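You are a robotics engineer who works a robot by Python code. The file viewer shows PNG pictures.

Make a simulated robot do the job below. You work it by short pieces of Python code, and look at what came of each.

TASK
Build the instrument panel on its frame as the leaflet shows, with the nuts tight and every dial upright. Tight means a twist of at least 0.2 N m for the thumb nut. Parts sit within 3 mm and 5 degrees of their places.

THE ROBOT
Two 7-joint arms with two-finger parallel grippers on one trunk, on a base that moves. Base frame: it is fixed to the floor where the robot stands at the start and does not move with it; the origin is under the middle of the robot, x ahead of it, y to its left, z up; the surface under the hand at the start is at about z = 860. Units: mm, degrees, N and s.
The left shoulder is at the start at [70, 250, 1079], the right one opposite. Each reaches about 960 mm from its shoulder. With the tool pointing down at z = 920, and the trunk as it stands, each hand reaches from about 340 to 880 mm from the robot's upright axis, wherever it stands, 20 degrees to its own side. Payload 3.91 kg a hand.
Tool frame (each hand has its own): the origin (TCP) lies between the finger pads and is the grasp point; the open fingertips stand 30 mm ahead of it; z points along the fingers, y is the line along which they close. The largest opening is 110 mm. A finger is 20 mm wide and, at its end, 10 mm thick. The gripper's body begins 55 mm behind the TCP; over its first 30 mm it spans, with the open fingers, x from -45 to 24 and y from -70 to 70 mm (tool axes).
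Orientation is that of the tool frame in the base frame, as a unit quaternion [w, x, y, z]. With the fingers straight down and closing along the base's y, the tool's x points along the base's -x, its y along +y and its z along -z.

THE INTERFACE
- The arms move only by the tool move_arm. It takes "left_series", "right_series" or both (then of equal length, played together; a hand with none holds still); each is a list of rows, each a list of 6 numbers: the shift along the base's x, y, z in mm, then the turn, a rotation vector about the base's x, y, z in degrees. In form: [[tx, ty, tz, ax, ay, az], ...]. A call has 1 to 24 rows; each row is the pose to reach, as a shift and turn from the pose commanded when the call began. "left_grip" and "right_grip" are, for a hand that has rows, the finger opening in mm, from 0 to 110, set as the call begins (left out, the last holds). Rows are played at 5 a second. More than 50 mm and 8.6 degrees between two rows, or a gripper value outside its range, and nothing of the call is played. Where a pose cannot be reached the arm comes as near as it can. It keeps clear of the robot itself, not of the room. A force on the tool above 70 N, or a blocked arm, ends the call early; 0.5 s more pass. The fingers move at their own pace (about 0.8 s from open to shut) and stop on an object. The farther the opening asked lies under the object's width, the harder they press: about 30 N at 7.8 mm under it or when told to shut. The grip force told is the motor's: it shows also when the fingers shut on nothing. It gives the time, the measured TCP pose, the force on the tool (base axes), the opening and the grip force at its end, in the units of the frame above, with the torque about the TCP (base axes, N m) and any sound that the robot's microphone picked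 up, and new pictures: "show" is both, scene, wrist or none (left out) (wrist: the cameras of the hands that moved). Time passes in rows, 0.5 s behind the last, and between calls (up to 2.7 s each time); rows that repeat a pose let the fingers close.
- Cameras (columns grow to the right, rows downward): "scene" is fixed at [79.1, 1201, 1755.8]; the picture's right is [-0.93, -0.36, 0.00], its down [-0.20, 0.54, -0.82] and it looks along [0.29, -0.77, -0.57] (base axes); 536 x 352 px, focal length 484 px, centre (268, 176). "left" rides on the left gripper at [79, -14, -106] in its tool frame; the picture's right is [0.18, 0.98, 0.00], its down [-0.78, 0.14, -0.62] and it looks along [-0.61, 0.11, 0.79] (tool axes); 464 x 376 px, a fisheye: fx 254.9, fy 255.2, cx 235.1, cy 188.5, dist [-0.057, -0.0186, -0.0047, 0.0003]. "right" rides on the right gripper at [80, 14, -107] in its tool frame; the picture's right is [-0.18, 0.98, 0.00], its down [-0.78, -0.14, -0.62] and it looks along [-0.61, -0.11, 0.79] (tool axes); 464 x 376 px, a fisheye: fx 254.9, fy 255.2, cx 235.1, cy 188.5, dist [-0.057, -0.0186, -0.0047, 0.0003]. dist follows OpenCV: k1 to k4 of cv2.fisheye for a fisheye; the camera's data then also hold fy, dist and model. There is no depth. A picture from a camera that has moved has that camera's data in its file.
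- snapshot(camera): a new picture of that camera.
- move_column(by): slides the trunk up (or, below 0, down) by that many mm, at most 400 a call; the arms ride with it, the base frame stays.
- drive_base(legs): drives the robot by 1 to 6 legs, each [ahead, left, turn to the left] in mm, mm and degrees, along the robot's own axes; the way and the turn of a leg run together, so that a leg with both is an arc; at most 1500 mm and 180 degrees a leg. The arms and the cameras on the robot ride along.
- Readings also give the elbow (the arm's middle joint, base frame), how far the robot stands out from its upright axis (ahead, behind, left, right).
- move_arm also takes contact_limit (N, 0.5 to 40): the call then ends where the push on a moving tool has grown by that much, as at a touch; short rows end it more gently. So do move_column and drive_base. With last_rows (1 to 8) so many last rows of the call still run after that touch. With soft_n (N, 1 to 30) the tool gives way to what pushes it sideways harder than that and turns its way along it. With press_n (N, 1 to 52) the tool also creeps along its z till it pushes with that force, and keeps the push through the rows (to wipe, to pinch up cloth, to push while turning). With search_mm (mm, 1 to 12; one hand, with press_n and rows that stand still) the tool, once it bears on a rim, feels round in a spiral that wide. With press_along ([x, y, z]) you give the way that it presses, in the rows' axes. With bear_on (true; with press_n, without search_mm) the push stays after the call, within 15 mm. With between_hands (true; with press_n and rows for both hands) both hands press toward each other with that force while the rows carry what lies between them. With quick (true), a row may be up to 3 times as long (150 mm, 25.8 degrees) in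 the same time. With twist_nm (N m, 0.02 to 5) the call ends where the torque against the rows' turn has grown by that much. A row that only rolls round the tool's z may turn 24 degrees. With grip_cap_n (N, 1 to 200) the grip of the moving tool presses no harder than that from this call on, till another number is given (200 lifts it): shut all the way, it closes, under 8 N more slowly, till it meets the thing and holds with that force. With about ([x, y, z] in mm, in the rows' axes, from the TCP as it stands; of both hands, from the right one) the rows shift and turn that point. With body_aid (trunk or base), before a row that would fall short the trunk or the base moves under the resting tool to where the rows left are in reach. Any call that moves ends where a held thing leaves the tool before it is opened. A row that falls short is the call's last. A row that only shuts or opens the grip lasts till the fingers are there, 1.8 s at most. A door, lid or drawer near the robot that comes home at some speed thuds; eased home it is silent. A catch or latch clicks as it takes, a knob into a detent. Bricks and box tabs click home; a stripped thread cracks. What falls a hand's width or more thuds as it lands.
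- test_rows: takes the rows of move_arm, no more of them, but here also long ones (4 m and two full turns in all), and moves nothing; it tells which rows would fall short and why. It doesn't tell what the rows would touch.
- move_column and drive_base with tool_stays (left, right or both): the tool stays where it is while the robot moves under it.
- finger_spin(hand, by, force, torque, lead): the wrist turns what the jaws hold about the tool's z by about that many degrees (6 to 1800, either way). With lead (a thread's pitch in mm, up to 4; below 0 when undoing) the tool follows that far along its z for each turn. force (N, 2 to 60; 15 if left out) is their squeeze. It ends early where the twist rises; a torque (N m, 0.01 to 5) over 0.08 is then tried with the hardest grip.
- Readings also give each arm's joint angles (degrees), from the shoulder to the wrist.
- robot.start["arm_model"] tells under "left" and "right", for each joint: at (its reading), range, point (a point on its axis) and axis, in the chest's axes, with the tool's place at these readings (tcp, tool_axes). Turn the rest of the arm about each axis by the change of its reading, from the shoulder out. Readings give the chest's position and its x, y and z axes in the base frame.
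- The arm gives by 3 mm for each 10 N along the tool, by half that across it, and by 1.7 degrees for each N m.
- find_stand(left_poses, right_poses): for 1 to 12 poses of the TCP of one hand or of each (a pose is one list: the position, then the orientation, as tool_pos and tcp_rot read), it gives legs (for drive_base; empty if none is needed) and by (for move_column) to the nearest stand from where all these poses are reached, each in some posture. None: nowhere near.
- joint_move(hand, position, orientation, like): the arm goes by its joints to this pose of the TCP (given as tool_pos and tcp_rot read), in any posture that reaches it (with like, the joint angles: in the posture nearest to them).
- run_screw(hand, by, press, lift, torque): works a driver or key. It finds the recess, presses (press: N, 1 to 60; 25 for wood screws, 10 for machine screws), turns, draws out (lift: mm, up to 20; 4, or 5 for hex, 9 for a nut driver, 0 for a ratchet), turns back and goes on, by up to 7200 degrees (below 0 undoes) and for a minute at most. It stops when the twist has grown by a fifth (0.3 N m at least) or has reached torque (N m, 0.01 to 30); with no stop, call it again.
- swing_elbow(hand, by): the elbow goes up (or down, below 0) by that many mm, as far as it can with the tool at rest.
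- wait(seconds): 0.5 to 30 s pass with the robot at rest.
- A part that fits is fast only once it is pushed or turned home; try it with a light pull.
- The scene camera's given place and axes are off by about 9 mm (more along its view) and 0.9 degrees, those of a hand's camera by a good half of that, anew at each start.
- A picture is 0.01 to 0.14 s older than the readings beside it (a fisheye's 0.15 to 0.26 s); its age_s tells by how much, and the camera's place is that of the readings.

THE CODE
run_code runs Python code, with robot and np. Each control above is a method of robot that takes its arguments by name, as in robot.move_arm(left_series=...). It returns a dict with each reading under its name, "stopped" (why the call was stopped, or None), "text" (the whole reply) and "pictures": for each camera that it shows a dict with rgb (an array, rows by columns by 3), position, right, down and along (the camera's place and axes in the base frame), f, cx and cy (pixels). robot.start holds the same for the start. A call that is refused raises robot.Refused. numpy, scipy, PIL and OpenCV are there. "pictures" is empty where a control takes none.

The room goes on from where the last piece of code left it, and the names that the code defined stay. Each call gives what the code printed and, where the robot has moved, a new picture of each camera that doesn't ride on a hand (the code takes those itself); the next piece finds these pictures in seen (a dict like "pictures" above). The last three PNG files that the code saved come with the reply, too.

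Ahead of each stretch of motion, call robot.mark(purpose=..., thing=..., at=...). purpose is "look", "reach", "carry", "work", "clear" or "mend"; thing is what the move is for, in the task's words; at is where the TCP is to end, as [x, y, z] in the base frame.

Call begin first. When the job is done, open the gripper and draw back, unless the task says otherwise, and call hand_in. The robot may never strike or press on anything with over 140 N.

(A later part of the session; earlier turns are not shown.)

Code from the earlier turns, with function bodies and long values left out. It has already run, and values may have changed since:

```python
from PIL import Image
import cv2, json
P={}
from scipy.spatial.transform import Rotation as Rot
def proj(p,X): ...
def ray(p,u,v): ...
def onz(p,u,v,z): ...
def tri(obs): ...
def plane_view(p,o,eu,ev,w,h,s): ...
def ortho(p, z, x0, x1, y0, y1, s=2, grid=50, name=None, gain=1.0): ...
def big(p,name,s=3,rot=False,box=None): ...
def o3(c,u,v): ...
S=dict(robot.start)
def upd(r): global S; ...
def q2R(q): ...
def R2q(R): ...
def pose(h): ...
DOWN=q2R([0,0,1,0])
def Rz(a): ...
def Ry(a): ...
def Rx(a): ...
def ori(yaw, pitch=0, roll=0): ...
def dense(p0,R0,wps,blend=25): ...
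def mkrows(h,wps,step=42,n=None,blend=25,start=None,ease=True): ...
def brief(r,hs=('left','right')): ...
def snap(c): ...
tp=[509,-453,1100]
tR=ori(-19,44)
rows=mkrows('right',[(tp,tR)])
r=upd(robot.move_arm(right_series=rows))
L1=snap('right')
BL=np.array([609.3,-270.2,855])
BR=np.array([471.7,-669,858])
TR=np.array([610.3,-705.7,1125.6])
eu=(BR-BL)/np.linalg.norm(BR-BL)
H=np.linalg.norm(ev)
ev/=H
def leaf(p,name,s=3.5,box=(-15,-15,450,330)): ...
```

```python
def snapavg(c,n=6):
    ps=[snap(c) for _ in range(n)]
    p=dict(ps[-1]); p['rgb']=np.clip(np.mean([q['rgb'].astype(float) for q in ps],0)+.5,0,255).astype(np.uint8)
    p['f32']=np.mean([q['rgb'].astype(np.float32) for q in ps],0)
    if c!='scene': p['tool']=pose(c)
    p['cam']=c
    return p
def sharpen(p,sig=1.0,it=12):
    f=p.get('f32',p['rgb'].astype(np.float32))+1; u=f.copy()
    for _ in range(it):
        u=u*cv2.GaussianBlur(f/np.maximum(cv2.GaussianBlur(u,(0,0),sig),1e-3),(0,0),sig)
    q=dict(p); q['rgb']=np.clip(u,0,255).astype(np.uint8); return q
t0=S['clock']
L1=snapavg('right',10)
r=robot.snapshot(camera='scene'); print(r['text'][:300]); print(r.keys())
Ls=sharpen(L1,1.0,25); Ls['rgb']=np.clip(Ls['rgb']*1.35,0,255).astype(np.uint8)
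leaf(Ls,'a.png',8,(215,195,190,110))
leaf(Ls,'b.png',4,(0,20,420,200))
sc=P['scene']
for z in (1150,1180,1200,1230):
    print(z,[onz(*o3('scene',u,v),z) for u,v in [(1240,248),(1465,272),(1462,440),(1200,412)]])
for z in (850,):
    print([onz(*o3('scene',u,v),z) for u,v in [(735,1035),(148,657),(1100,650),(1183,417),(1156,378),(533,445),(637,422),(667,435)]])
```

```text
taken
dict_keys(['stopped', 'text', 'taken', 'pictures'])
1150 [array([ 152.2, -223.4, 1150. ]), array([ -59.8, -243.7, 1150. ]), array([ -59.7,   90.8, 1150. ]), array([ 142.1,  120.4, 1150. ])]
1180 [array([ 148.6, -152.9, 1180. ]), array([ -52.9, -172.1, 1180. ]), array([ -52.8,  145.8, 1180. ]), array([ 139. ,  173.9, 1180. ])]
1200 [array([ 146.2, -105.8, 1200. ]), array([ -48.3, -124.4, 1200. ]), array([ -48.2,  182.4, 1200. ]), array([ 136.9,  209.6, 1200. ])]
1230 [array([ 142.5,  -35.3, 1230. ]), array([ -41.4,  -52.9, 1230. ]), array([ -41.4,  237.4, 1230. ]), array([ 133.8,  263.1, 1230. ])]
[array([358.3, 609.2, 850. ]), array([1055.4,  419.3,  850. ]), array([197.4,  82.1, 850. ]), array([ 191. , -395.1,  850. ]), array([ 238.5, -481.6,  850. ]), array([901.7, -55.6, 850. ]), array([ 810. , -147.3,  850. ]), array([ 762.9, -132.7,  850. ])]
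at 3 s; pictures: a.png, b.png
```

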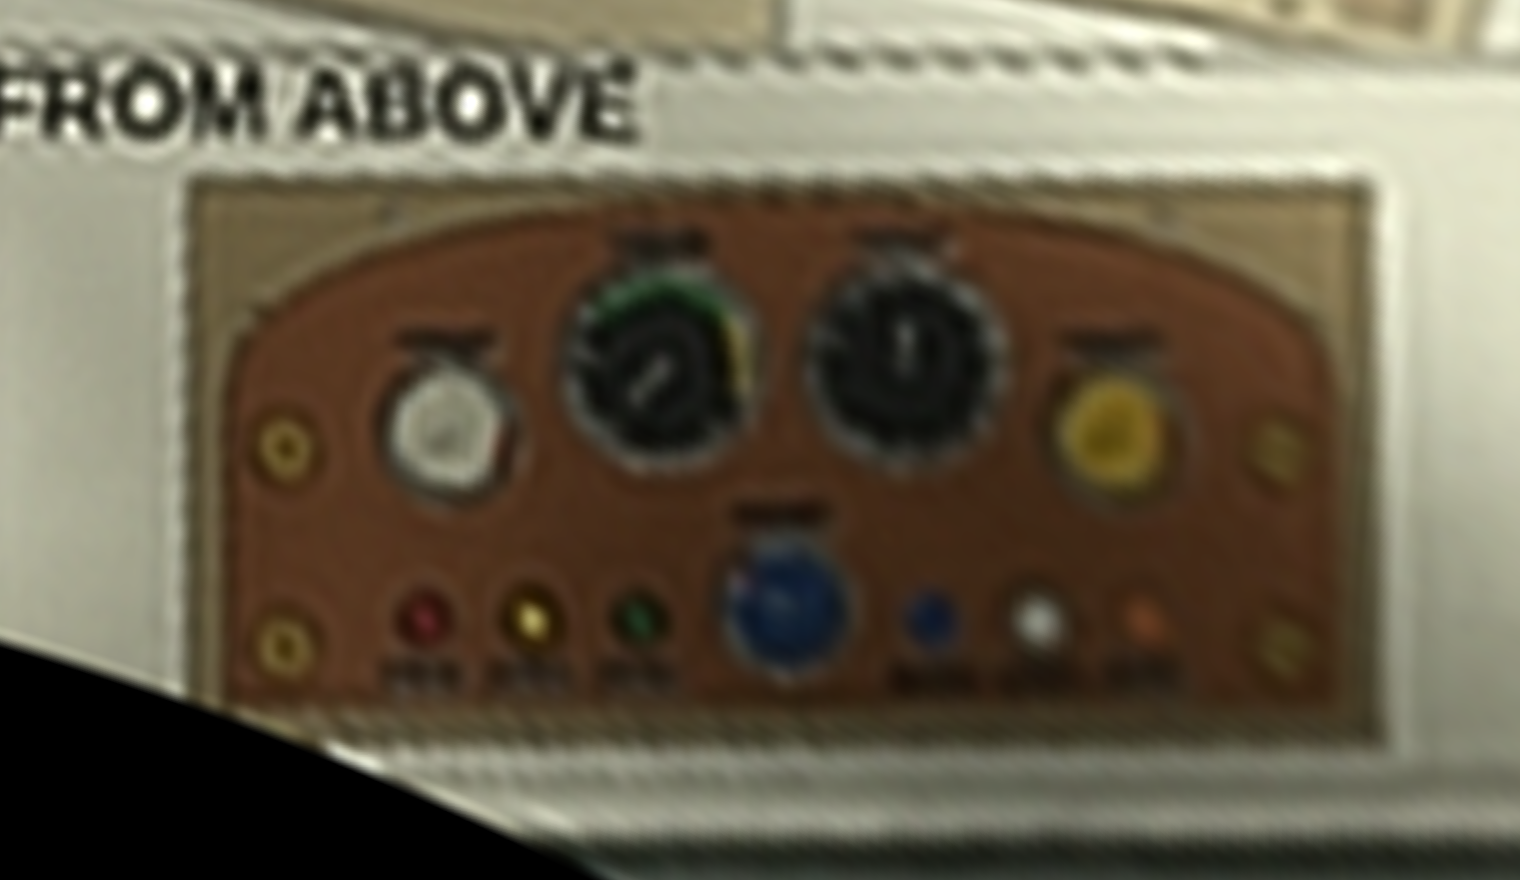

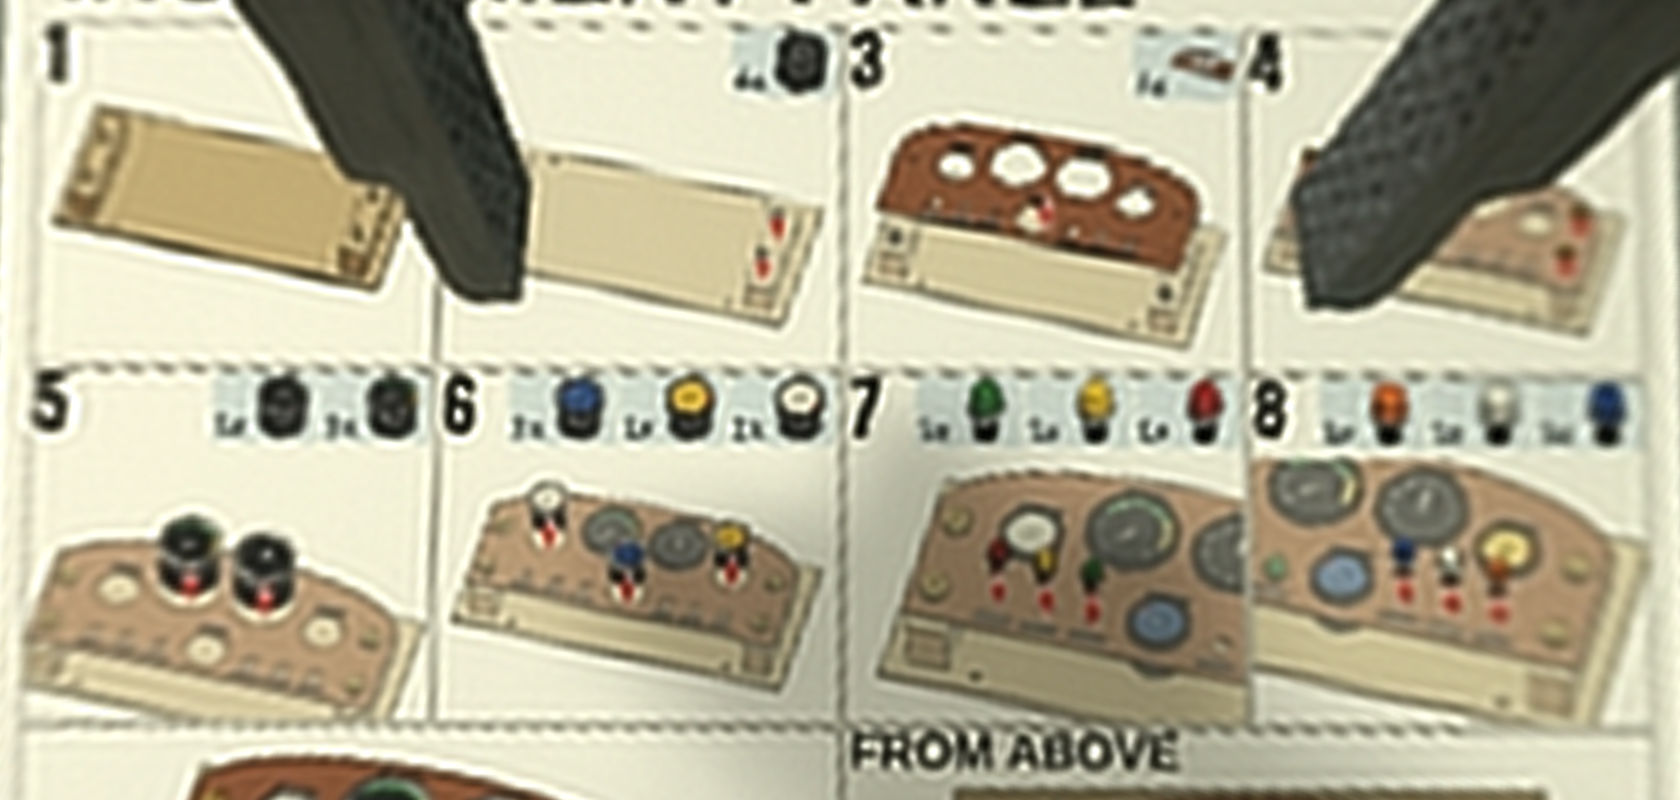

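```python
from scipy.optimize import least_squares
AM=robot.start['arm_model']
def fk(h,q,pts=False):
    m=AM[h]; R=np.eye(3); t=np.zeros(3); out=[]
    for i in range(7):
        a=np.array(m['axis'][i]); a=a/np.linalg.norm(a); p=np.array(m['point'][i])
        out.append(R@p+t)
        Ri=Rot.from_rotvec(a*np.radians(q[i]-m['at'][i])).as_matrix()
        t=t+R@(p-Ri@p); R=R@Ri
    tcp=R@np.array(m['tcp'])+t; A=R@np.array(m['tool_axes']).T
    return (tcp,A,out) if pts else (tcp,A)
def ik(h,p,R,chest,head,q0,w=0.02):
    Rc=Rz(head).as_matrix(); pc=Rc.T@(np.array(p,float)-chest); Ac=Rc.T@R.as_matrix()
    rg=np.array(AM[h]['range']); q0=np.clip(q0,rg[:,0]+.1,rg[:,1]-.1)
    def f(q):
        t,A=fk(h,q); return np.r_[t-pc,Rot.from_matrix(A@Ac.T).as_rotvec()*300,w*(q-q0)]
    s=least_squares(f,q0,bounds=(rg[:,0],rg[:,1]),max_nfev=60)
    e=f(s.x); return s.x,np.linalg.norm(e[:3]),np.degrees(np.linalg.norm(e[3:6])/300)
TA=-15.0
def T2B(u,v,z): return Rz(TA).apply([u,v,z])
def B2T(p): return Rz(-TA).apply(p)
for n,p in dict(stud=[420.6,166.7,937],s1=[760,-123,0],s2=[805,-138,0],s3=[885,-30,0],s4=[240,-452,0],n1=[824,-208,0],n2=[665,327,0],n3=[415,480,0],n4=[191,-395,0],alt=[410,-420,0],asi=[890,360,0],yel=[895,120,0],blue=[735,395,0],white=[395,390,0],pan=[640,20,0],rack0=[575,465,0],rack1=[515,250,0]).items(): print(n,B2T(p))
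def PQ(p,R): return [float(x) for x in p]+R2q(R)
D=ori(TA)
print(robot.find_stand(left_poses=[PQ(T2B(280,270,960),D),PQ(T2B(362,270,960),D),PQ(T2B(285,110,960),D),PQ(T2B(400,110,1040),D)],right_poses=[PQ(T2B(280,-150,960),D),PQ(T2B(362,-150,960),D),PQ(T2B(285,10,960),D)])['text'])
print(robot.find_stand(left_poses=[PQ(T2B(863,200,885),D),PQ(T2B(833,348,920),D)],right_poses=[PQ(T2B(766,78,885),D),PQ(T2B(813,75,885),D)])['text'])
print(robot.find_stand(left_poses=[PQ(T2B(863,200,885),ori(TA,25)),PQ(T2B(280,270,960),D)],right_poses=[PQ(T2B(280,-150,960),D),PQ(T2B(813,75,885),ori(TA,25))])['text'])
```

```text
stud [363.1 269.9 937. ]
s1 [765.9  77.9   0. ]
s2 [813.3  75.1   0. ]
s3 [862.6 200.1   0. ]
s4 [ 348.8 -374.5    0. ]
n1 [849.8  12.4   0. ]
n2 [557.7 488.    0. ]
n3 [276.6 571.1   0. ]
n4 [ 286.7 -332.1    0. ]
alt [ 504.7 -299.6    0. ]
asi [766.5 578.1   0. ]
yel [833.4 347.6   0. ]
blue [607.7 571.8   0. ]
white [280.6 478.9   0. ]
pan [613. 185.   0.]
rack0 [435.1 598.    0. ]
rack1 [432.7 374.8   0. ]
legs: []
by: -200.0
legs: [[225.0, 0.0, 0.0], [0.0, 0.0, -15.0]]
by: 100.0
legs: [[225.0, 0.0, 0.0], [0.0, 0.0, -15.0]]
by: 400.0
at 3 s; pictures: scene
```

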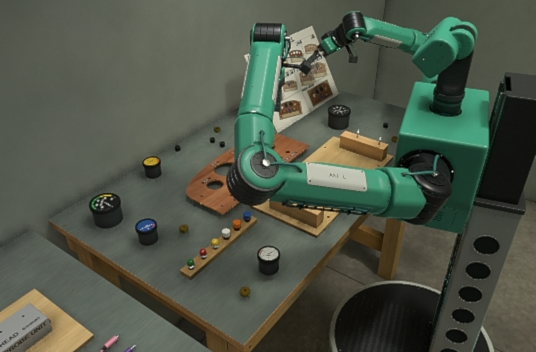

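```python
qL=np.array(robot.start['left_joint angles']); qR=np.array(robot.start['right_joint angles'])
import time; t=time.time()
for cz in (1079,1229,1379):
  for (y,z,pit) in ((210,950,0),(50,950,0),(150,880,0),(150,880,25)):
    s=''; q=qL.copy(); ok=[]
    for xs in (range(480,960,20),range(480,100,-20)):
        q=ik('left',[480,y,z],ori(0,pit),np.array([3,0,cz]),0,qL)[0]
        for x in xs:
            q,e,a=ik('left',[x,y,z],ori(0,pit),np.array([3,0,cz]),0,q)
            if e<1 and a<.3: ok.append((x,np.round(q).tolist()))
            else: break
    ok.sort(); print(cz,y,z,pit,ok[0],ok[-1])
print(time.time()-t)
```

```text
1079 210 950 0 (340, [92.0, 57.0, -78.0, 144.0, -79.0, 97.0, -93.0]) (820, [93.0, 11.0, -85.0, 30.0, -93.0, 96.0, -161.0])
1079 50 950 0 (260, [95.0, 20.0, -80.0, 143.0, -78.0, 93.0, -56.0]) (800, [94.0, -3.0, -86.0, 25.0, -92.0, 95.0, -152.0])
1079 150 880 0 (340, [84.0, 45.0, -86.0, 142.0, -93.0, 93.0, -83.0]) (820, [88.0, 6.0, -86.0, 27.0, -94.0, 90.0, -158.0])
1079 150 880 25 (420, [83.0, 45.0, -89.0, 142.0, -121.0, 94.0, -84.0]) (900, [86.0, 5.0, -83.0, 27.0, -107.0, 67.0, -156.0])
1229 210 950 0 (340, [75.0, 57.0, -94.0, 142.0, -108.0, 87.0, -94.0]) (820, [82.0, 10.0, -88.0, 28.0, -94.0, 84.0, -162.0])
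1229 50 950 0 (240, [72.0, 19.0, -98.0, 144.0, -111.0, 95.0, -55.0]) (800, [82.0, -4.0, -88.0, 23.0, -95.0, 84.0, -153.0])
1229 150 880 0 (280, [64.0, 44.0, -102.0, 143.0, -125.0, 88.0, -78.0]) (800, [77.0, 7.0, -89.0, 30.0, -96.0, 79.0, -156.0])
1229 150 880 25 (340, [62.0, 43.0, -105.0, 144.0, -154.0, 93.0, -76.0]) (880, [75.0, 5.0, -87.0, 27.0, -109.0, 55.0, -153.0])
1379 210 950 0 (220, [51.0, 56.0, -110.0, 143.0, -146.0, 80.0, -83.0]) (800, [71.0, 3.0, -88.0, 12.0, -95.0, 72.0, -170.0])
1379 50 950 0 (120, [45.0, 16.0, -118.0, 138.0, -147.0, 99.0, -52.0]) (760, [71.0, -2.0, -91.0, 27.0, -99.0, 73.0, -149.0])
1379 150 880 0 (120, [38.0, 39.0, -121.0, 136.0, -164.0, 85.0, -67.0]) (760, [66.0, 3.0, -90.0, 22.0, -98.0, 67.0, -159.0])
1379 150 880 25 (340, [78.0, 20.0, -147.0, 125.0, -164.0, 72.0, -41.0]) (840, [64.0, -3.0, -87.0, 10.0, -107.0, 41.0, -161.0])
5.753617525100708
at 3 s; pictures: none, as the robot has not moved
```

```python
for n,o in dict(corner=o3('right',100,355),wallfloor=o3('right',125,357),wf2=o3('right',90,200),wf3=o3('right',92,100)).items(): print(n,B2T(onz(*o,0)))
print('corner',B2T(tri([o3('right',100,355),o3('scene',1122,295)])[0]))
d=ray(*o3('scene',1130,250)); o=P['scene']['position']
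for t in (2000,2200,2400,2600,2800,3000): print(t,B2T(o+d*t))
print('leg',B2T(onz(*o3('scene',1172,838),0)), B2T(onz(*o3('scene',1137,825),0)))
print('tablefar',[B2T(onz(*o3('scene',u,v),850)) for u,v in [(148,657),(400,510),(690,340),(1020,272),(1122,297),(735,1035),(1000,735)]])
print('tablefar R',[B2T(onz(*o3('right',u,v),850)) for u,v in [(1250,725),(1312,712),(130,300),(145,430)]])
print('base',[(onz(*o3('scene',u,v),150)) for u,v in [(992,980),(1170,843),(1475,1040)]])
big(P['scene'],'a.png',8,box=(120,100,300,200))
```

```text
corner [  884.9 -1556.6     0. ]
wallfloor [  901.2 -1454.4     0. ]
wf2 [  471.4 -1534.6     0. ]
wf3 [  181.8 -1557.4     0. ]
corner [ 568.3 -707.   786. ]
2000 [ 459.9 -516.5  957.5]
2200 [ 529.4 -686.2  877.6]
2400 [ 598.8 -855.9  797.8]
2600 [  668.3 -1025.6   718. ]
2800 [  737.7 -1195.3   638.1]
3000 [  807.1 -1365.    558.3]
leg [ 240.8 -493.    -0. ] [ 299. -486.    0.]
tablefar [array([910.9, 678.2, 850. ]), array([907.8, 364.8, 850. ]), array([ 904.4, -135.4,  850. ]), array([ 649.8, -580.5,  850. ]), array([ 493.1, -592.1,  850. ]), array([188.5, 681.2, 850. ]), array([188.9, 292.1, 850. ])]
tablefar R [array([933.6, 569.7, 850. ]), array([921.4, 708.1, 850. ]), array([ 523.7, -569.6,  850. ]), array([ 640.1, -582. ,  850. ])]
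base [array([286.6, -48.8, 150. ]), array([ 103.9, -378.9,  150. ]), array([-316.8, -178.6,  150. ])]
at 3 s; pictures: a.png
```

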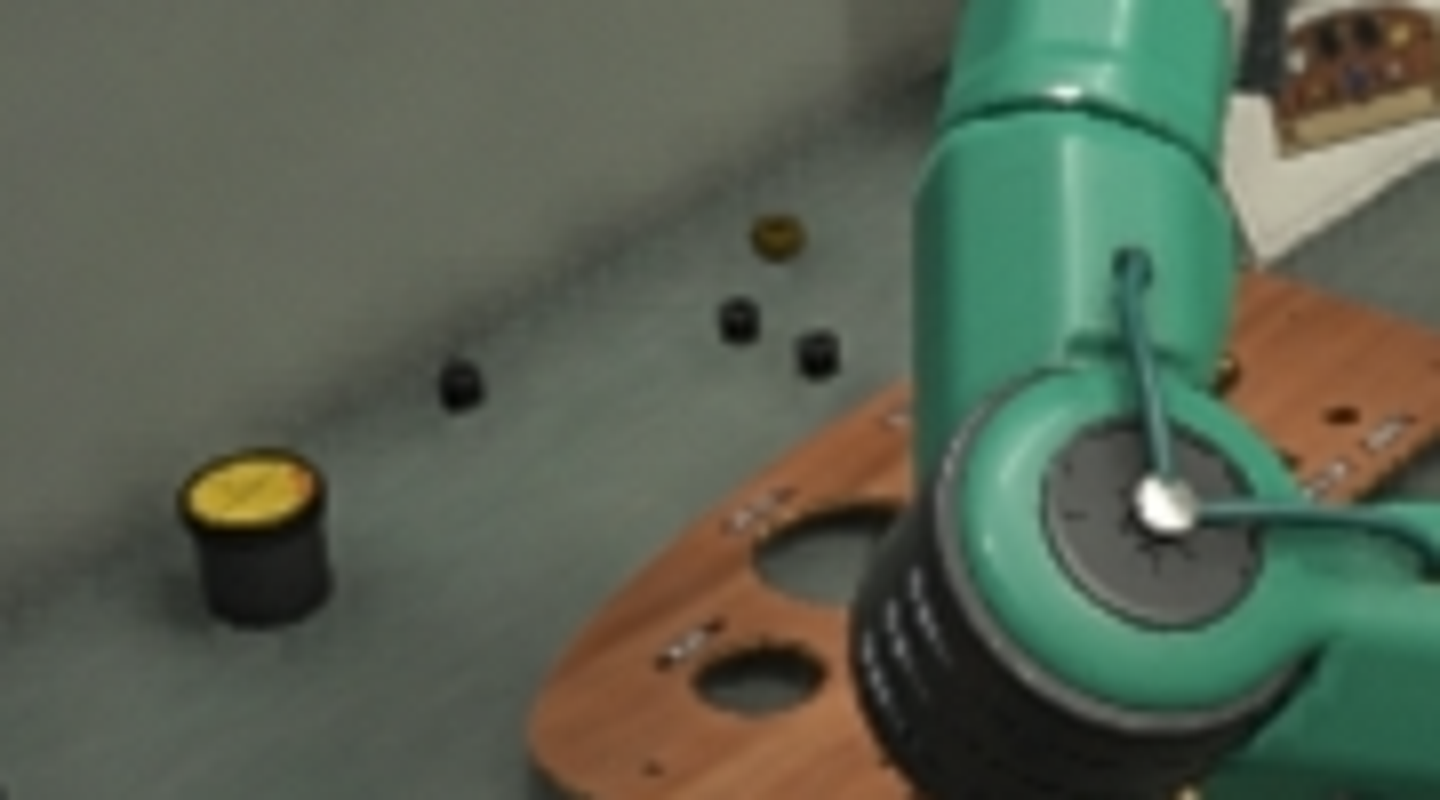

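```python
def chk(ub,vb,cz,items):
    ch=T2B(ub+7,vb,cz)
    for n,h,u,v,z,yaw,pit in items:
        q0=np.array([60,30,-105,110,-120,80,-90.]) 
        q,e,a=ik(h,T2B(u,v,z),ori(TA+yaw,pit),ch,TA,q0)
        print(f'{n:8s}{h:6s} e={e:.1f} a={a:.1f}',np.round(q))
items=[('s4','right',349,-375,880,0,0),('s1','right',766,78,880,20,0),('s2','right',813,75,880,20,0),('s2t','right',805,75,880,20,20),('s2','left',813,75,880,-20,0),('s3','left',865,200,880,0,20),
('stLn','left',280,270,960,0,0),('stLnH','left',280,270,1020,0,0),('stLf','left',362,270,960,0,0),('stLft','left',362,275,960,-60,20),('stRn','right',280,-150,960,0,0),('stRnH','right',280,-150,1020,0,0),('stRf','right',362,-150,960,0,0),
('pan','left',650,205,880,0,0),('panF','left',400,60,1000,0,0),('n1','right',850,12,880,20,0),('n3','left',277,571,880,0,0),('n4','right',287,-332,880,0,0),('asi','left',766,578,920,0,0),('yel','left',833,348,920,0,0)]
chk(100,70,1400,items); print(); chk(110,60,1450,items)
```

```text
s4      right  e=0.0 a=0.0 [  52.   83. -116.  120. -139.   42. -120.]
s1      right  e=0.0 a=0.0 [  62.    1.  -94.   45. -107.   68. -151.]
s2      right  e=0.1 a=0.0 [  63.   -9.  -90.   22. -104.   67. -166.]
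s2t     right  e=0.0 a=0.0 [  64.    6. -101.   54. -119.   48. -138.]
s2      left   e=0.1 a=0.0 [  63.   -7.  -91.   25. -105.   67. -165.]
s3      left   e=0.0 a=0.0 [  64.   12.  -98.   46. -116.   48. -133.]
stLn    left   e=0.5 a=0.0 [  48.   52. -117.  144. -155.   82.  -76.]
stLnH   left   e=46.8 a=3.5 [  84.   29. -147.  144. -143.   64.  -50.]
stLf    left   e=0.0 a=0.0 [  56.   52. -111.  137. -141.   77.  -85.]
stLft   left   e=0.0 a=0.0 [  63.   62. -127.  140. -163.   51. -137.]
stRn    right  e=3.1 a=0.2 [  48.   57. -117.  144. -155.   79.  -79.]
stRnH   right  e=50.3 a=3.6 [  57.   54. -117.  144. -143.   79.  -80.]
stRf    right  e=0.0 a=0.0 [  56.   56. -111.  138. -141.   75.  -87.]
pan     left   e=0.0 a=0.0 [  62.   29. -100.   86. -115.   66. -116.]
panF    left   e=0.0 a=0.0 [  60.   16. -102.  123. -125.   90.  -71.]
n1      right  e=8.7 a=1.1 [  66.   -5. -102.   20.  -90.   63. -172.]
n3      left   e=0.0 a=0.0 [  46.   92. -118.  119. -144.   32. -122.]
n4      right  e=0.0 a=0.0 [  46.   82. -119.  127. -155.   45. -104.]
asi     left   e=2.1 a=0.5 [  66.   47.  -96.   54.  -90.   62. -172.]
yel     left   e=0.0 a=0.0 [  65.   25.  -88.   47. -101.   69. -156.]

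s4      right  e=0.0 a=0.0 [  48.   76. -118.  114. -146.   39. -111.]
s1      right  e=0.0 a=0.0 [  58.   -4.  -95.   35. -108.   63. -155.]
s2      right  e=8.5 a=0.9 [  59.  -16. -101.    8.  -93.   60. -172.]
s2t     right  e=0.0 a=0.0 [  60.    2. -103.   45. -119.   44. -140.]
s2      left   e=2.1 a=0.2 [  60.  -12. -100.   12.  -94.   60. -172.]
s3      left   e=0.0 a=0.0 [  60.   10.  -99.   39. -115.   43. -136.]
stLn    left   e=0.0 a=0.0 [  43.   52. -119.  137. -160.   76.  -77.]
stLnH   left   e=14.1 a=0.7 [  63.   46. -136.  144. -155.   75.  -64.]
stLf    left   e=0.0 a=0.0 [  51.   52. -114.  132. -147.   72.  -85.]
stLft   left   e=0.0 a=0.0 [  36.   65. -103.  133. -164.   50. -149.]
stRn    right  e=0.0 a=0.0 [  43.   53. -119.  137. -160.   76.  -77.]
stRnH   right  e=14.0 a=0.7 [  48.   54. -118.  144. -155.   81.  -77.]
stRf    right  e=0.0 a=0.0 [  51.   52. -114.  132. -147.   72.  -85.]
pan     left   e=0.0 a=0.0 [  58.   28. -102.   81. -117.   61. -117.]
panF    left   e=0.0 a=0.0 [  55.   18. -105.  120. -131.   86.  -72.]
n1      right  e=19.7 a=2.3 [  62.   -7. -104.   16.  -90.   59. -172.]
n3      left   e=0.0 a=0.0 [  43.   85. -121.  111. -152.   27. -113.]
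n4      right  e=0.0 a=0.0 [  41.   75. -120.  120. -162.   43.  -96.]
asi     left   e=8.5 a=2.0 [  62.   45.  -97.   50.  -90.   57. -172.]
yel     left   e=0.0 a=0.0 [  62.   23.  -88.   41. -101.   64. -159.]
at 3 s; pictures: none, as the robot has not moved
```

```python
OBS=[]  # pictures kept for calibration
PICS={}
P['left']['tool']=(np.array(robot.start['left_tool_pos']),q2R(robot.start['left_tcp_rot'])); P['left']['cam']='left'
P['right']['tool']=(np.array(robot.start['right_tool_pos']),q2R(robot.start['right_tcp_rot'])); P['right']['cam']='right'
P['scene']['cam']='scene'
PICS['l0']=P['left'];PICS['r0']=P['right'];PICS['s0']=P['scene'];PICS['r1']=L1
PICS['l1']=snapavg('left',6)
robot.mark(purpose='reach',thing='spacers',at=[float(x) for x in T2B(349,-375,885)])
r=upd(robot.move_column(by=350,tool_stays='both')); brief(r); print(S['chest position'],S['robot x, y, heading'],S['left_elbow'],S['right_elbow'])
if not r['stopped']:
    cur=S['robot x, y, heading']; dth=TA-cur[2]
    d=T2B(70,60,0)-np.array([cur[0],cur[1],0]); d=Rz(-cur[2]-dth/2).apply(d)/np.sinc(np.radians(dth)/2/np.pi)
    r=upd(robot.drive_base(legs=[[float(d[0]),float(d[1]),float(dth)]])); brief(r); print(S['chest position'],S['robot x, y, heading'],B2T(S['chest position']))
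    PICS['l2']=snapavg('left',6); PICS['r2']=snapavg('right',6); PICS['s2']=snapavg('scene',6)
    big(PICS['s2'],'a.png',3); big(PICS['l2'],'b.png',3,rot=True); big(PICS['r2'],'c.png',3,rot=True)
```

```text
t 9.2 stopped: None
  left [ 478.7  147.9 1172.2] z [-0.002, 0.002, -1.0] yaw -0.0 F [0.0, 0.3, 0.1] T [0.0, 0.03, 0.02] w 109.9 g 0.2 J [79.2, 42.5, -88.2, 119.7, -99.7, 89.2, -102.8]
  right [ 509.1 -451.8 1100.1] z [0.657, -0.231, -0.718] yaw -19.2 F [0.0, 1.1, -0.3] T [0.03, -0.04, 0.02] w 109.9 g 0.1 J [80.3, 81.0, -113.7, 124.1, -162.2, 56.5, -85.8]
[4.2, -1.4, 1429.4] [-4.2, -0.0, -0.1] [373.4, 505.9, 1373.7] [145.1, -638.1, 1407.0]
t 11.1 stopped: None
  left [ 588.    59.1 1172.4] z [-0.002, 0.002, -1.0] yaw -14.8 F [-1.1, 0.5, 0.8] T [0.01, 0.02, -0.03] w 109.9 g 0.0 J [79.2, 42.5, -88.2, 119.8, -99.7, 89.2, -102.7]
  right [ 462.2 -529.5 1101.5] z [0.574, -0.392, -0.719] yaw -34.2 F [-0.2, -0.4, -0.9] T [0.01, 0.0, -0.02] w 109.9 g 0.0 J [80.3, 81.0, -113.6, 124.2, -162.2, 56.5, -85.9]
[93.5, 37.1, 1429.3] [89.7, 41.5, -15.0] [  80.7   60.  1429.3]
at 11 s; pictures: scene, a.png, b.png, c.png
```

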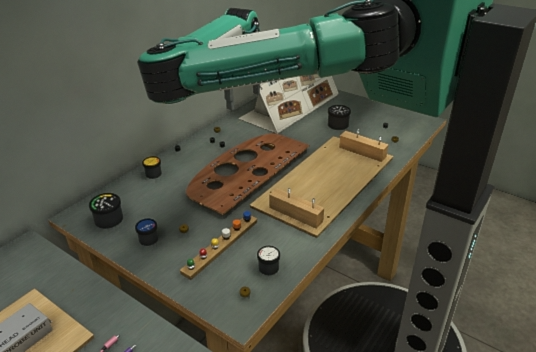

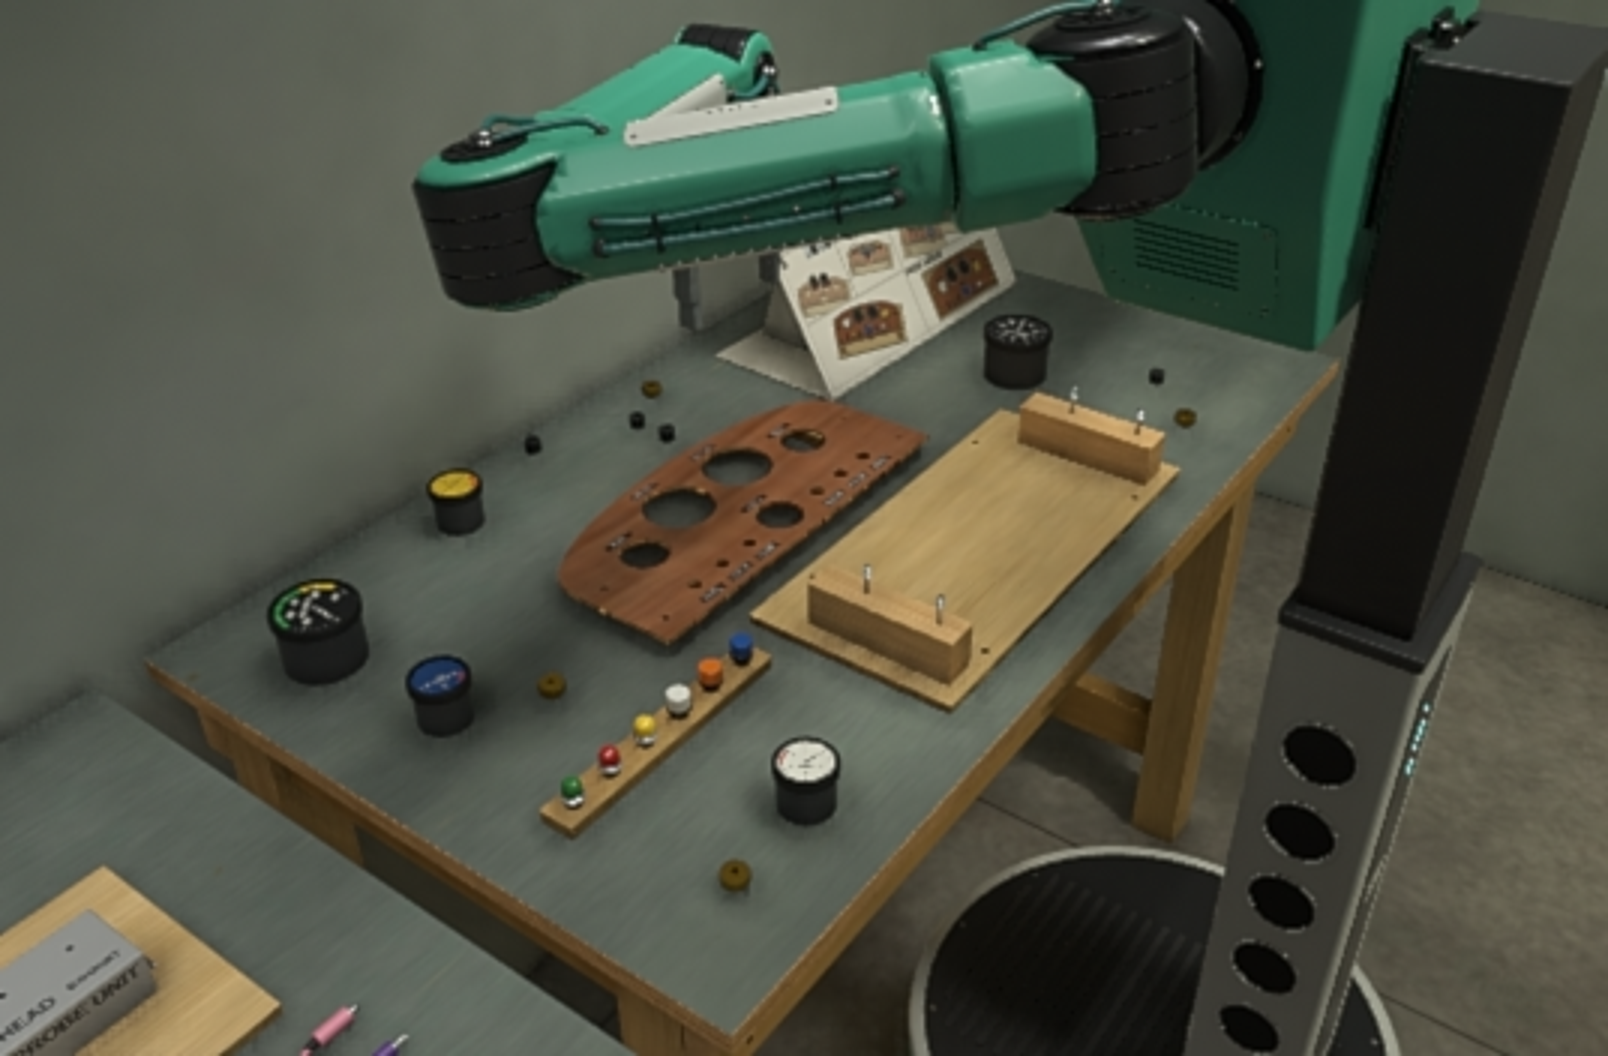

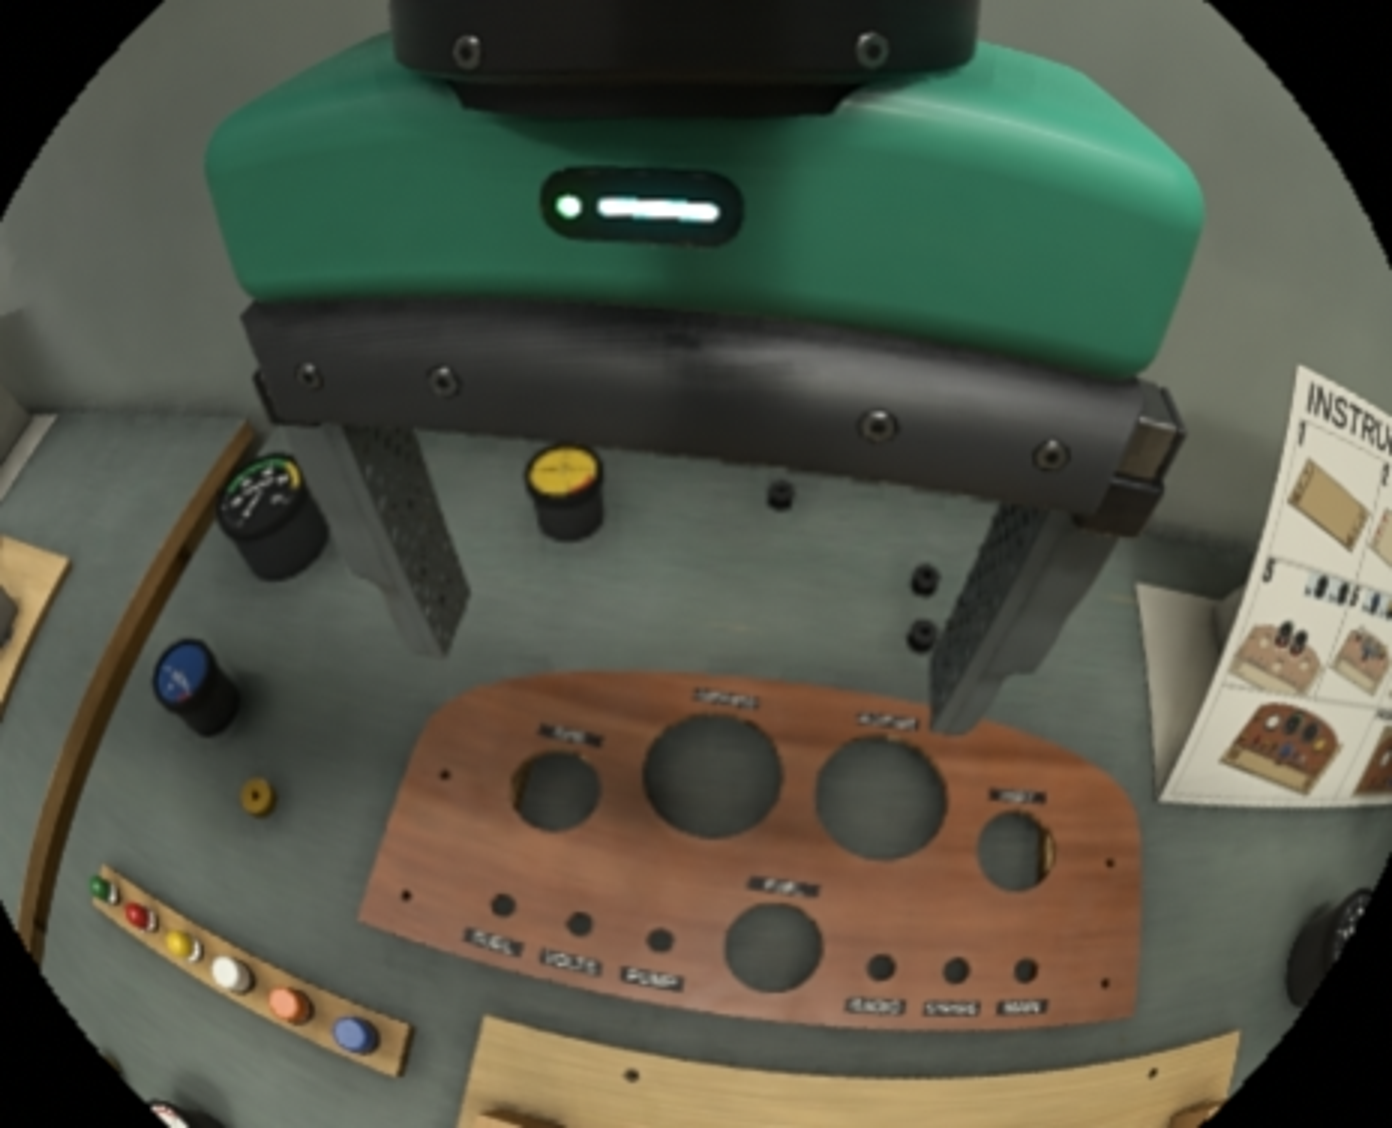

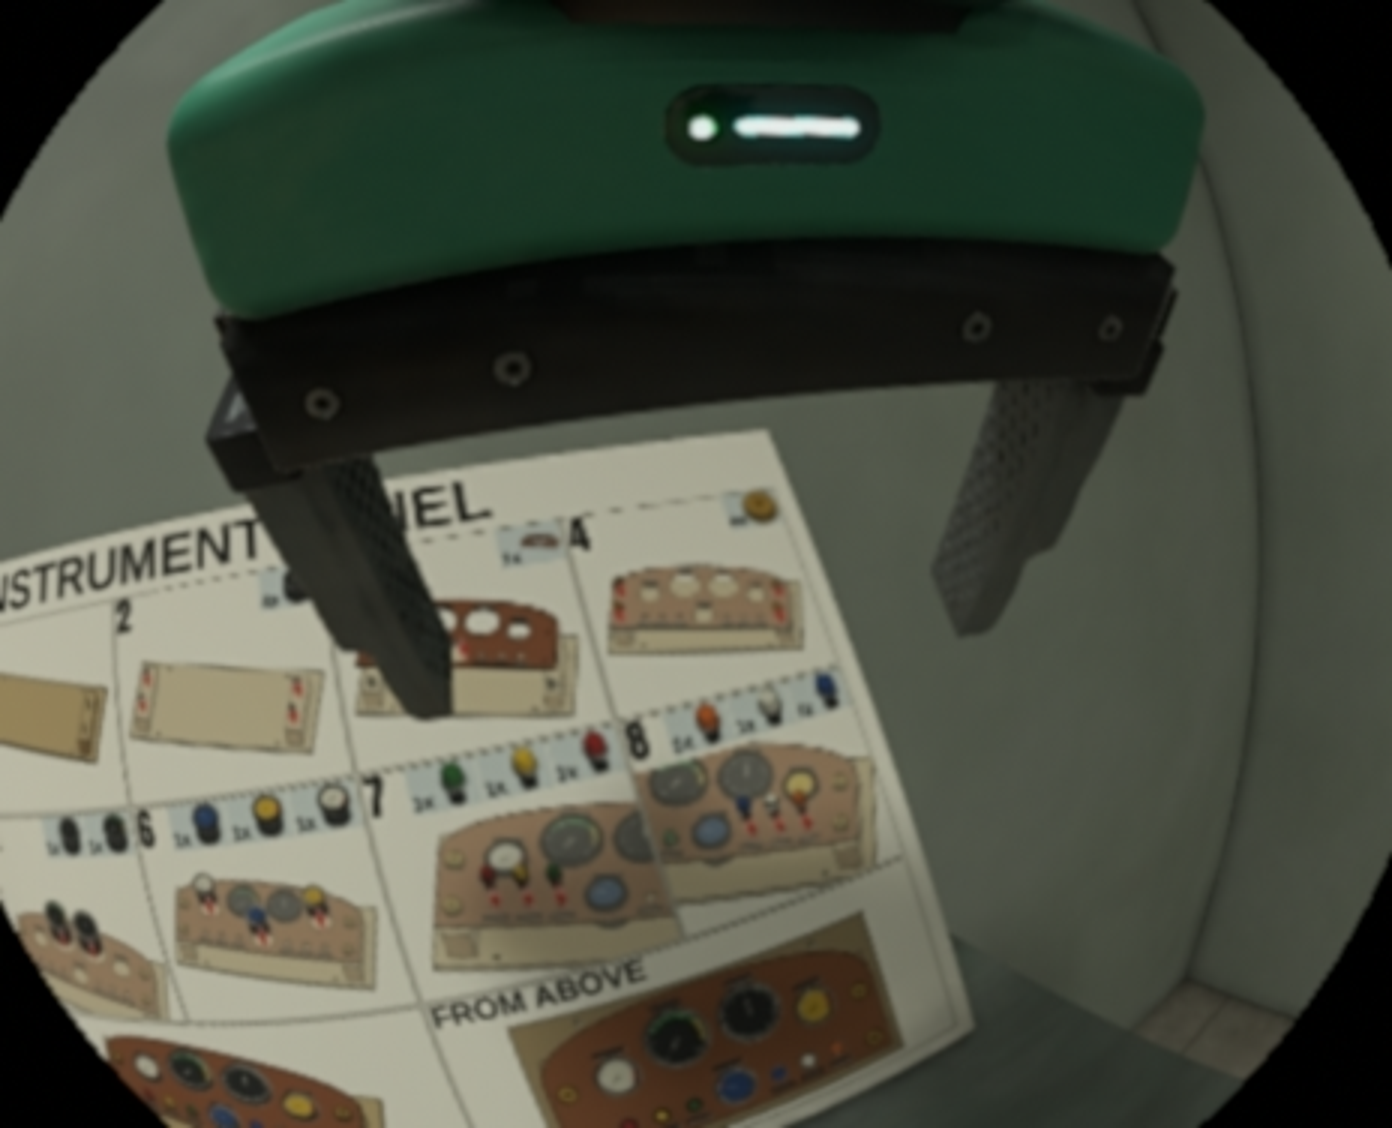

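```python
CAL={c:np.zeros(6) for c in('left','right','scene')}
PADJ={}
def cam(name,cal=None,adj=None):
    p=PICS[name] if isinstance(name,str) else name
    c=CAL[p['cam']] if cal is None else cal
    a=(PADJ.get(name,np.zeros(6)) if isinstance(name,str) else np.zeros(6)) if adj is None else adj
    if '_A' not in p:
        A=np.array([p['right'],p['down'],p['along']]).T; U,_,V=np.linalg.svd(A); p['_A']=U@V
    A=p['_A']; pos=np.array(p['position'])+A@c[:3]; A2=A@Rot.from_rotvec(np.radians(c[3:])).as_matrix()
    if np.any(a) and 'tool' in p:
        Ra=Rot.from_rotvec(np.radians(a[3:])).as_matrix(); t=p['tool'][0]
        pos=t+Ra@(pos-t)+a[:3]; A2=Ra@A2
    q=dict(p); q.update(position=pos,right=A2[:,0],down=A2[:,1],along=A2[:,2]); return q
def gray(p): return p.get('f32',p['rgb'].astype(np.float32)).mean(2)
def dot(name,u,v,r=3.0,sign=-1,chan=None):
    p=PICS[name]; g=gray(p) if chan is None else p.get('f32',p['rgb'].astype(np.float32))@np.array(chan,np.float32)
    H,W=g.shape
    for it in range(6):
        R=int(r*1.7+2); x0=max(0,int(round(u))-R); y0=max(0,int(round(v))-R); x1=min(W,int(round(u))+R+1); y1=min(H,int(round(v))+R+1)
        yy,xx=np.mgrid[y0:y1,x0:x1]; w=g[y0:y1,x0:x1]; d=np.hypot(xx-u,yy-v)
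        ring=(d>r)&(d<r*1.4+1); bg=np.median(w[ring]); e=np.clip(sign*(w-bg),0,None)*np.clip(r+.5-d,0,1)
        e=np.clip(e-0.25*e.max(),0,None)
        if e.sum()==0: return None
        u=(e*xx).sum()/e.sum(); v=(e*yy).sum()/e.sum()
    return u,v
OB={}  # (pic,landmark)->(u,v,sigma)
def px(name,u,v,s=3,rot=False):
    H,W=PICS[name]['rgb'].shape[:2]; u=(u+.5)/s-.5; v=(v+.5)/s-.5
    return (W-1-u,H-1-v) if rot else (u,v)
def add(name,rot,d,r=None,sig=None):
    for k,(u,v) in d.items():
        a=px(name,u,v,3,rot); b=dot(name,*a,r) if r else a
        if b is None or np.hypot(b[0]-a[0],b[1]-a[1])>1.8: print('bad',name,k,a,b); continue
        OB[(name,k)]=(b[0],b[1],sig or (.25 if r else .7))
LM={}
EXTRA=[]
def BA(verbose=True):
    from scipy.sparse import lil_matrix
    cnt={}
    for (n,k) in OB: cnt.setdefault(k,[]).append(n)
    ks=[k for k in cnt if len(cnt[k])>=2]; ns=sorted({n for n,k in OB if k in ks and PICS[n]['cam']!='scene'})
    for k in ks:
        if k not in LM: LM[k]=tri([(cam(n),*OB[(n,k)][:2]) for n in cnt[k]])[0]
    cs=['left','right','scene']; alln=sorted({n for n,k in OB if k in ks})
    x0=np.r_[np.concatenate([CAL[c] for c in cs]),np.concatenate([PADJ.get(n,np.zeros(6)) for n in ns]),np.concatenate([LM[k] for k in ks])]
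    ki={k:i for i,k in enumerate(ks)}; o=18+6*len(ns)
    by={n:[k for k in ks if (n,k) in OB] for n in alln}
    arr={n:np.array([OB[(n,k)] for k in by[n]]) for n in alln}
    def f(x,det=False):
        L=x[o:].reshape(-1,3); res=[]; D={}
        for n in alln:
            ci=cs.index(PICS[n]['cam']); a=x[18+6*ns.index(n):24+6*ns.index(n)] if n in ns else np.zeros(6)
            e=proj(cam(n,x[6*ci:6*ci+6],a),L[[ki[k] for k in by[n]]])-arr[n][:,:2]; D[n]=e
            e=(e/arr[n][:,2:]).ravel(); res.append(np.sign(e)*np.sqrt(2*4*(np.sqrt(1+e*e/4)-1)))
        res.append(x[:18]/np.array([3,3,3,.4,.4,.4]*2+[6,6,8,.7,.7,.7]))
        res.append(x[18:o]/np.tile([.35,.35,.35,.06,.06,.06],len(ns)))
        for g in EXTRA: res.append(np.atleast_1d(g({k:L[i] for k,i in ki.items()},{c:x[6*i:6*i+6] for i,c in enumerate(cs)})))
        return D if det else np.concatenate(res)
    s=least_squares(f,x0,x_scale='jac',max_nfev=30); x=s.x
    C=np.linalg.inv(s.jac.T@s.jac); sd=np.sqrt(np.diag(C))
    for i,c in enumerate(cs): CAL[c]=x[6*i:6*i+6].copy()
    for i,n in enumerate(ns): PADJ[n]=x[18+6*i:24+6*i].copy()
    for k,i in ki.items(): LM[k]=x[o+3*i:o+3*i+3].copy()
    global LSD; LSD={k:sd[o+3*i:o+3*i+3] for k,i in ki.items()}
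    if verbose:
        for i,c in enumerate(cs): print(c,np.round(CAL[c],2).tolist(),'sd',np.round(sd[6*i:6*i+6],2).tolist())
        D=f(x,True)
        for n in alln:
            e=np.hypot(*D[n].T); print(n,len(e),'rms %.2f'%np.sqrt((e**2).mean()),'worst',by[n][e.argmax()],'%.2f'%e.max(),np.round(PADJ.get(n,[]),2).tolist())
def showLM(ks=None):
    for k in ks or LM: print(k,B2T(LM[k]),LSD.get(k))
add('l2',True,dict(hLf=(445,774),hLn=(406,895),hRf=(1110,862),hRn=(1105,983),bLf=(631,1075),bRf=(1153,1073)),3)
add('l2',True,dict(a1=(503,905),a2=(580,924),a3=(660,940),a4=(881,967),a5=(956,970),a6=(1025,971)),6)
add('l2',True,dict(cTL=(484,1017),cTR=(1241,1031),pBL=(358,918),pBR=(1135,1017),lfBL=(1160,801),lfTL=(1297,365),lfB2=(1137,584),s3=(780,495),s2=(925,580),s1=(922,635)))
add('l2',True,dict(n2=(256,795)),2.5)
add('l0',False,dict(hRn=(201,221),hRf=(184,328),hLn=(782,429),hLf=(725,526),bRf=(179,115),bLf=(608,229)),3)
add('l0',False,dict(a6=(260,254),a5=(314,270),a4=(373,290),a3=(553,354),a2=(622,381),a1=(690,408)),5.5)
add('l0',False,dict(cTL=(737,306),cTR=(110,128),pBR=(184,182),pBL=(836,411),lfBL=(141,360),lfB2=(137,541),tLf=(772,128)))
add('l0',False,dict(n3=(1217,277)),2.2)
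add('r0',False,dict(hRn=(846,299),hRf=(823,422),bRf=(765,168),bLf=(1220,287),bLn=(1253,52)),3.5)
add('r0',False,dict(a6=(935,332),a5=(1001,344),a4=(1061,357),a3=(1195,391),a2=(1234,404),a1=(1268,415)),5)
add('r0',False,dict(cTL=(1287,333),cTR=(608,180),pBR=(808,254),pBL=(1332,398),lfBL=(727,470),lfBR=(180,425),lfTR=(90,814),s1=(944,616),s2=(924,660),s4=(314,27)))
add('r1',True,dict(lfTL=(181,522),lfBR=(1196,993),s3=(52,900),s2=(106,956),s1=(84,989)))
add('r2',True,dict(lfTR=(768,429),lfBR=(974,1027)))
add('s2',False,dict(bLf=(812,577),bLn=(985,650),bRf=(975,442),bRn=(1134,497),hLn=(666,618),a1=(695,584),a2=(723,563),a3=(750,543),a4=(817,492),a5=(841,473),a6=(863,456)),2.6,.35)
add('s2',False,dict(cTL=(750,615),cTR=(1003,409),pBL=(668,641),pBR=(929,436),lfBL=(830,400),lfBR=(1016,282),lfB2=(716,355),s3=(533,444),s2=(637,420),s1=(667,433),s4=(1156,376),tLf=(867,566),n2=(552,682),n3=(735,871)))
BA(); showLM()
```

```text
left [0.87, 0.94, -8.35, -0.33, -0.48, 0.3] sd [2.08, 2.02, 1.6, 0.24, 0.2, 0.16]
right [2.48, -3.37, -4.26, -0.07, 0.43, -0.19] sd [1.99, 1.79, 1.3, 0.25, 0.17, 0.17]
scene [-1.61, 3.07, 10.08, 0.14, -0.05, 0.43] sd [4.3, 4.92, 6.23, 0.18, 0.16, 0.28]
l0 20 rms 0.29 worst pBL 0.76 [-0.26, 0.08, 0.07, 0.01, 0.04, -0.0]
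l2 23 rms 0.33 worst pBR 0.67 [0.18, -0.13, 0.03, -0.03, -0.04, -0.01]
r0 21 rms 0.27 worst cTL 0.70 [0.11, -0.03, 0.11, -0.0, -0.03, -0.03]
r1 5 rms 0.43 worst s3 0.65 [-0.06, 0.08, -0.17, -0.01, 0.03, 0.02]
r2 2 rms 0.19 worst lfTR 0.24 [0.03, 0.01, -0.01, -0.0, 0.0, 0.0]
s2 24 rms 0.37 worst lfBL 1.02 []
hLf [602.7 361.6 880. ] [2.9 2.7 3.4]
hLn [524.1 363.2 877.8] [2.4 2.6 2.6]
hRf [600.6 -46.6 878.1] [2.  1.9 2.6]
hRn [520.4 -45.9 877.8] [1.8 1.8 2.6]
bLf [453.4 220.  870.3] [2.1 2.1 2.5]
bRf [ 450.1 -100.   869.8] [1.7 1.8 2.7]
a1 [534.3 306.4 879. ] [2.4 2.4 2.5]
a2 [534.4 263.  878.4] [2.3 2.2 2.5]
a3 [533.7 219.2 878.4] [2.2 2.1 2.5]
a4 [532.9  99.2 878.3] [2.  1.9 2.5]
a5 [532.1  55.4 878.7] [2.  1.9 2.5]
a6 [531.7  11.3 878.5] [1.9 1.8 2.5]
cTL [466.6 304.8 870.4] [2.4 2.5 3. ]
cTR [ 463.  -184.1  870.2] [1.9 2.3 3.6]
pBL [500.3 388.2 876.5] [2.6 2.8 3. ]
pBR [495.4 -71.1 877.6] [2.  2.  3.1]
lfBL [ 650.2 -100.3  862.5] [2.5 2.4 3.4]
lfTL [ 799.  -105.1 1124.3] [2.4 2.2 2. ]
lfB2 [ 840.8 -110.9  860.9] [5.7 7.6 7.1]
s3 [872.3 191.6 865.4] [3.5 2.8 3.2]
s2 [809.1  79.9 865.8] [3.  2.4 2.8]
s1 [761.4  82.5 865.4] [2.8 2.3 2.7]
n2 [553.5 491.1 871.8] [2.8 3.2 3.1]
tLf [359.  267.4 952.1] [2.1 2.3 3.3]
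n3 [278.7 573.6 871.6] [2.7 3.5 3. ]
bLn [253.1 222.1 870.7] [2.2 2.4 2.7]
lfBR [ 628.1 -522.   861.2] [3.  6.5 6. ]
lfTR [ 776.  -529.3 1126.2] [3.8 4.9 2. ]
s4 [ 347.  -371.7  866.6] [2.4 3.6 5.2]
at 11 s; pictures: none, as the robot has not moved
```

```python
def O(yaw=0,pitch=0,roll=0): return ori(TA+yaw,pitch,roll)
def fl(p): return [float(x) for x in p]
def plan(left=None,right=None,step=42,n=None,blend=25,hold=0,ease=True):
    a={}
    W={h:w for h,w in(('left',left),('right',right)) if w}
    if n is None: n=max(len(mkrows(h,w,step,blend=blend,ease=ease)) for h,w in W.items())
    for h,w in W.items():
        rows=mkrows(h,w,step,n=n,blend=blend,ease=ease); a[h+'_series']=rows+[rows[-1]]*hold
    return a
def brief(r,hs=('left','right')):
    print('t',r.get('clock'),'stopped:',r.get('stopped'))
    for h in hs:
        p,R=pose(h); M=(Rz(-TA)*R).as_matrix()
        yaw=np.degrees(np.arctan2(-M[0,1],M[1,1]))
        print(' ',h,'T',B2T(p),'z',np.round(M[:,2],3).tolist(),'yaw %.1f'%yaw,'F',B2T(S[h+'_force']),'Tq',np.round(B2T(S[h+'_ft_torque']),2).tolist(),'w',S[h+'_width'],'g',S[h+'_gripper_force'],'J',np.round(S[h+'_joint angles']).astype(int).tolist())
    known=('clock','left_','right_','trunk travel','robot x','stands out','chest ','left joints allow','right joints allow')
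    ex=[l for l in r.get('text','').split('\n') if not l.startswith(known)]
    if ex: print('  !!',ex)
def go(left=None,right=None,step=42,n=None,blend=25,hold=0,test=True,ease=True,**kw):
    a=plan(left,right,step,n,blend,hold,ease)
    if test and not kw.get('body_aid'):
        t=robot.test_rows(**a)['text']
        if 'every row is in reach' not in t: print('NOT MOVED:',t); raise RuntimeError('reach')
    r=upd(robot.move_arm(**a,**kw)); brief(r,[h for h,w in(('left',left),('right',right)) if w]); return r
def zax(R): return R.as_matrix()[:,2]
RL=O(0,25); gL=T2B(872.3,191.6,868)-zax(RL)*21
RR=O(0); gR=T2B(347,-371.7,892)
print(robot.test_rows(**plan(left=[(gL-zax(RL)*70,RL),(gL,RL)]))['text'])
robot.mark(purpose='reach',thing='spacers',at=fl(gR))
r=go(left=[(gL-zax(RL)*70,RL)],right=[(T2B(440,-372,1060),O(-6,12)),(gR+[0,0,75],RR)],left_grip=50,right_grip=50,blend=60)
PICS['l3']=snapavg('left'); PICS['r3']=snapavg('right')
big(PICS['l3'],'b.png',3,rot=True); big(PICS['r3'],'c.png',3,rot=True)
```

```text
every row is in reach
t 14.3 stopped: None
  left T [832.8 192.9 951.4] z [0.424, -0.001, -0.906] yaw 0.0 F [ 0.2 -0.   0.5] Tq [0.0, 0.0, 0.01] w 50.2 g 0.1 J [65, 19, -94, 60, -127, 52, -124]
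  right T [ 347.9 -369.1  966.1] z [-0.002, -0.0, -1.0] yaw -0.1 F [ 1.1 -0.4 -0.1] Tq [0.0, -0.01, 0.02] w 49.9 g 0.0 J [66, 87, -120, 127, -131, 50, -124]
at 14 s; pictures: scene, b.png, c.png
```

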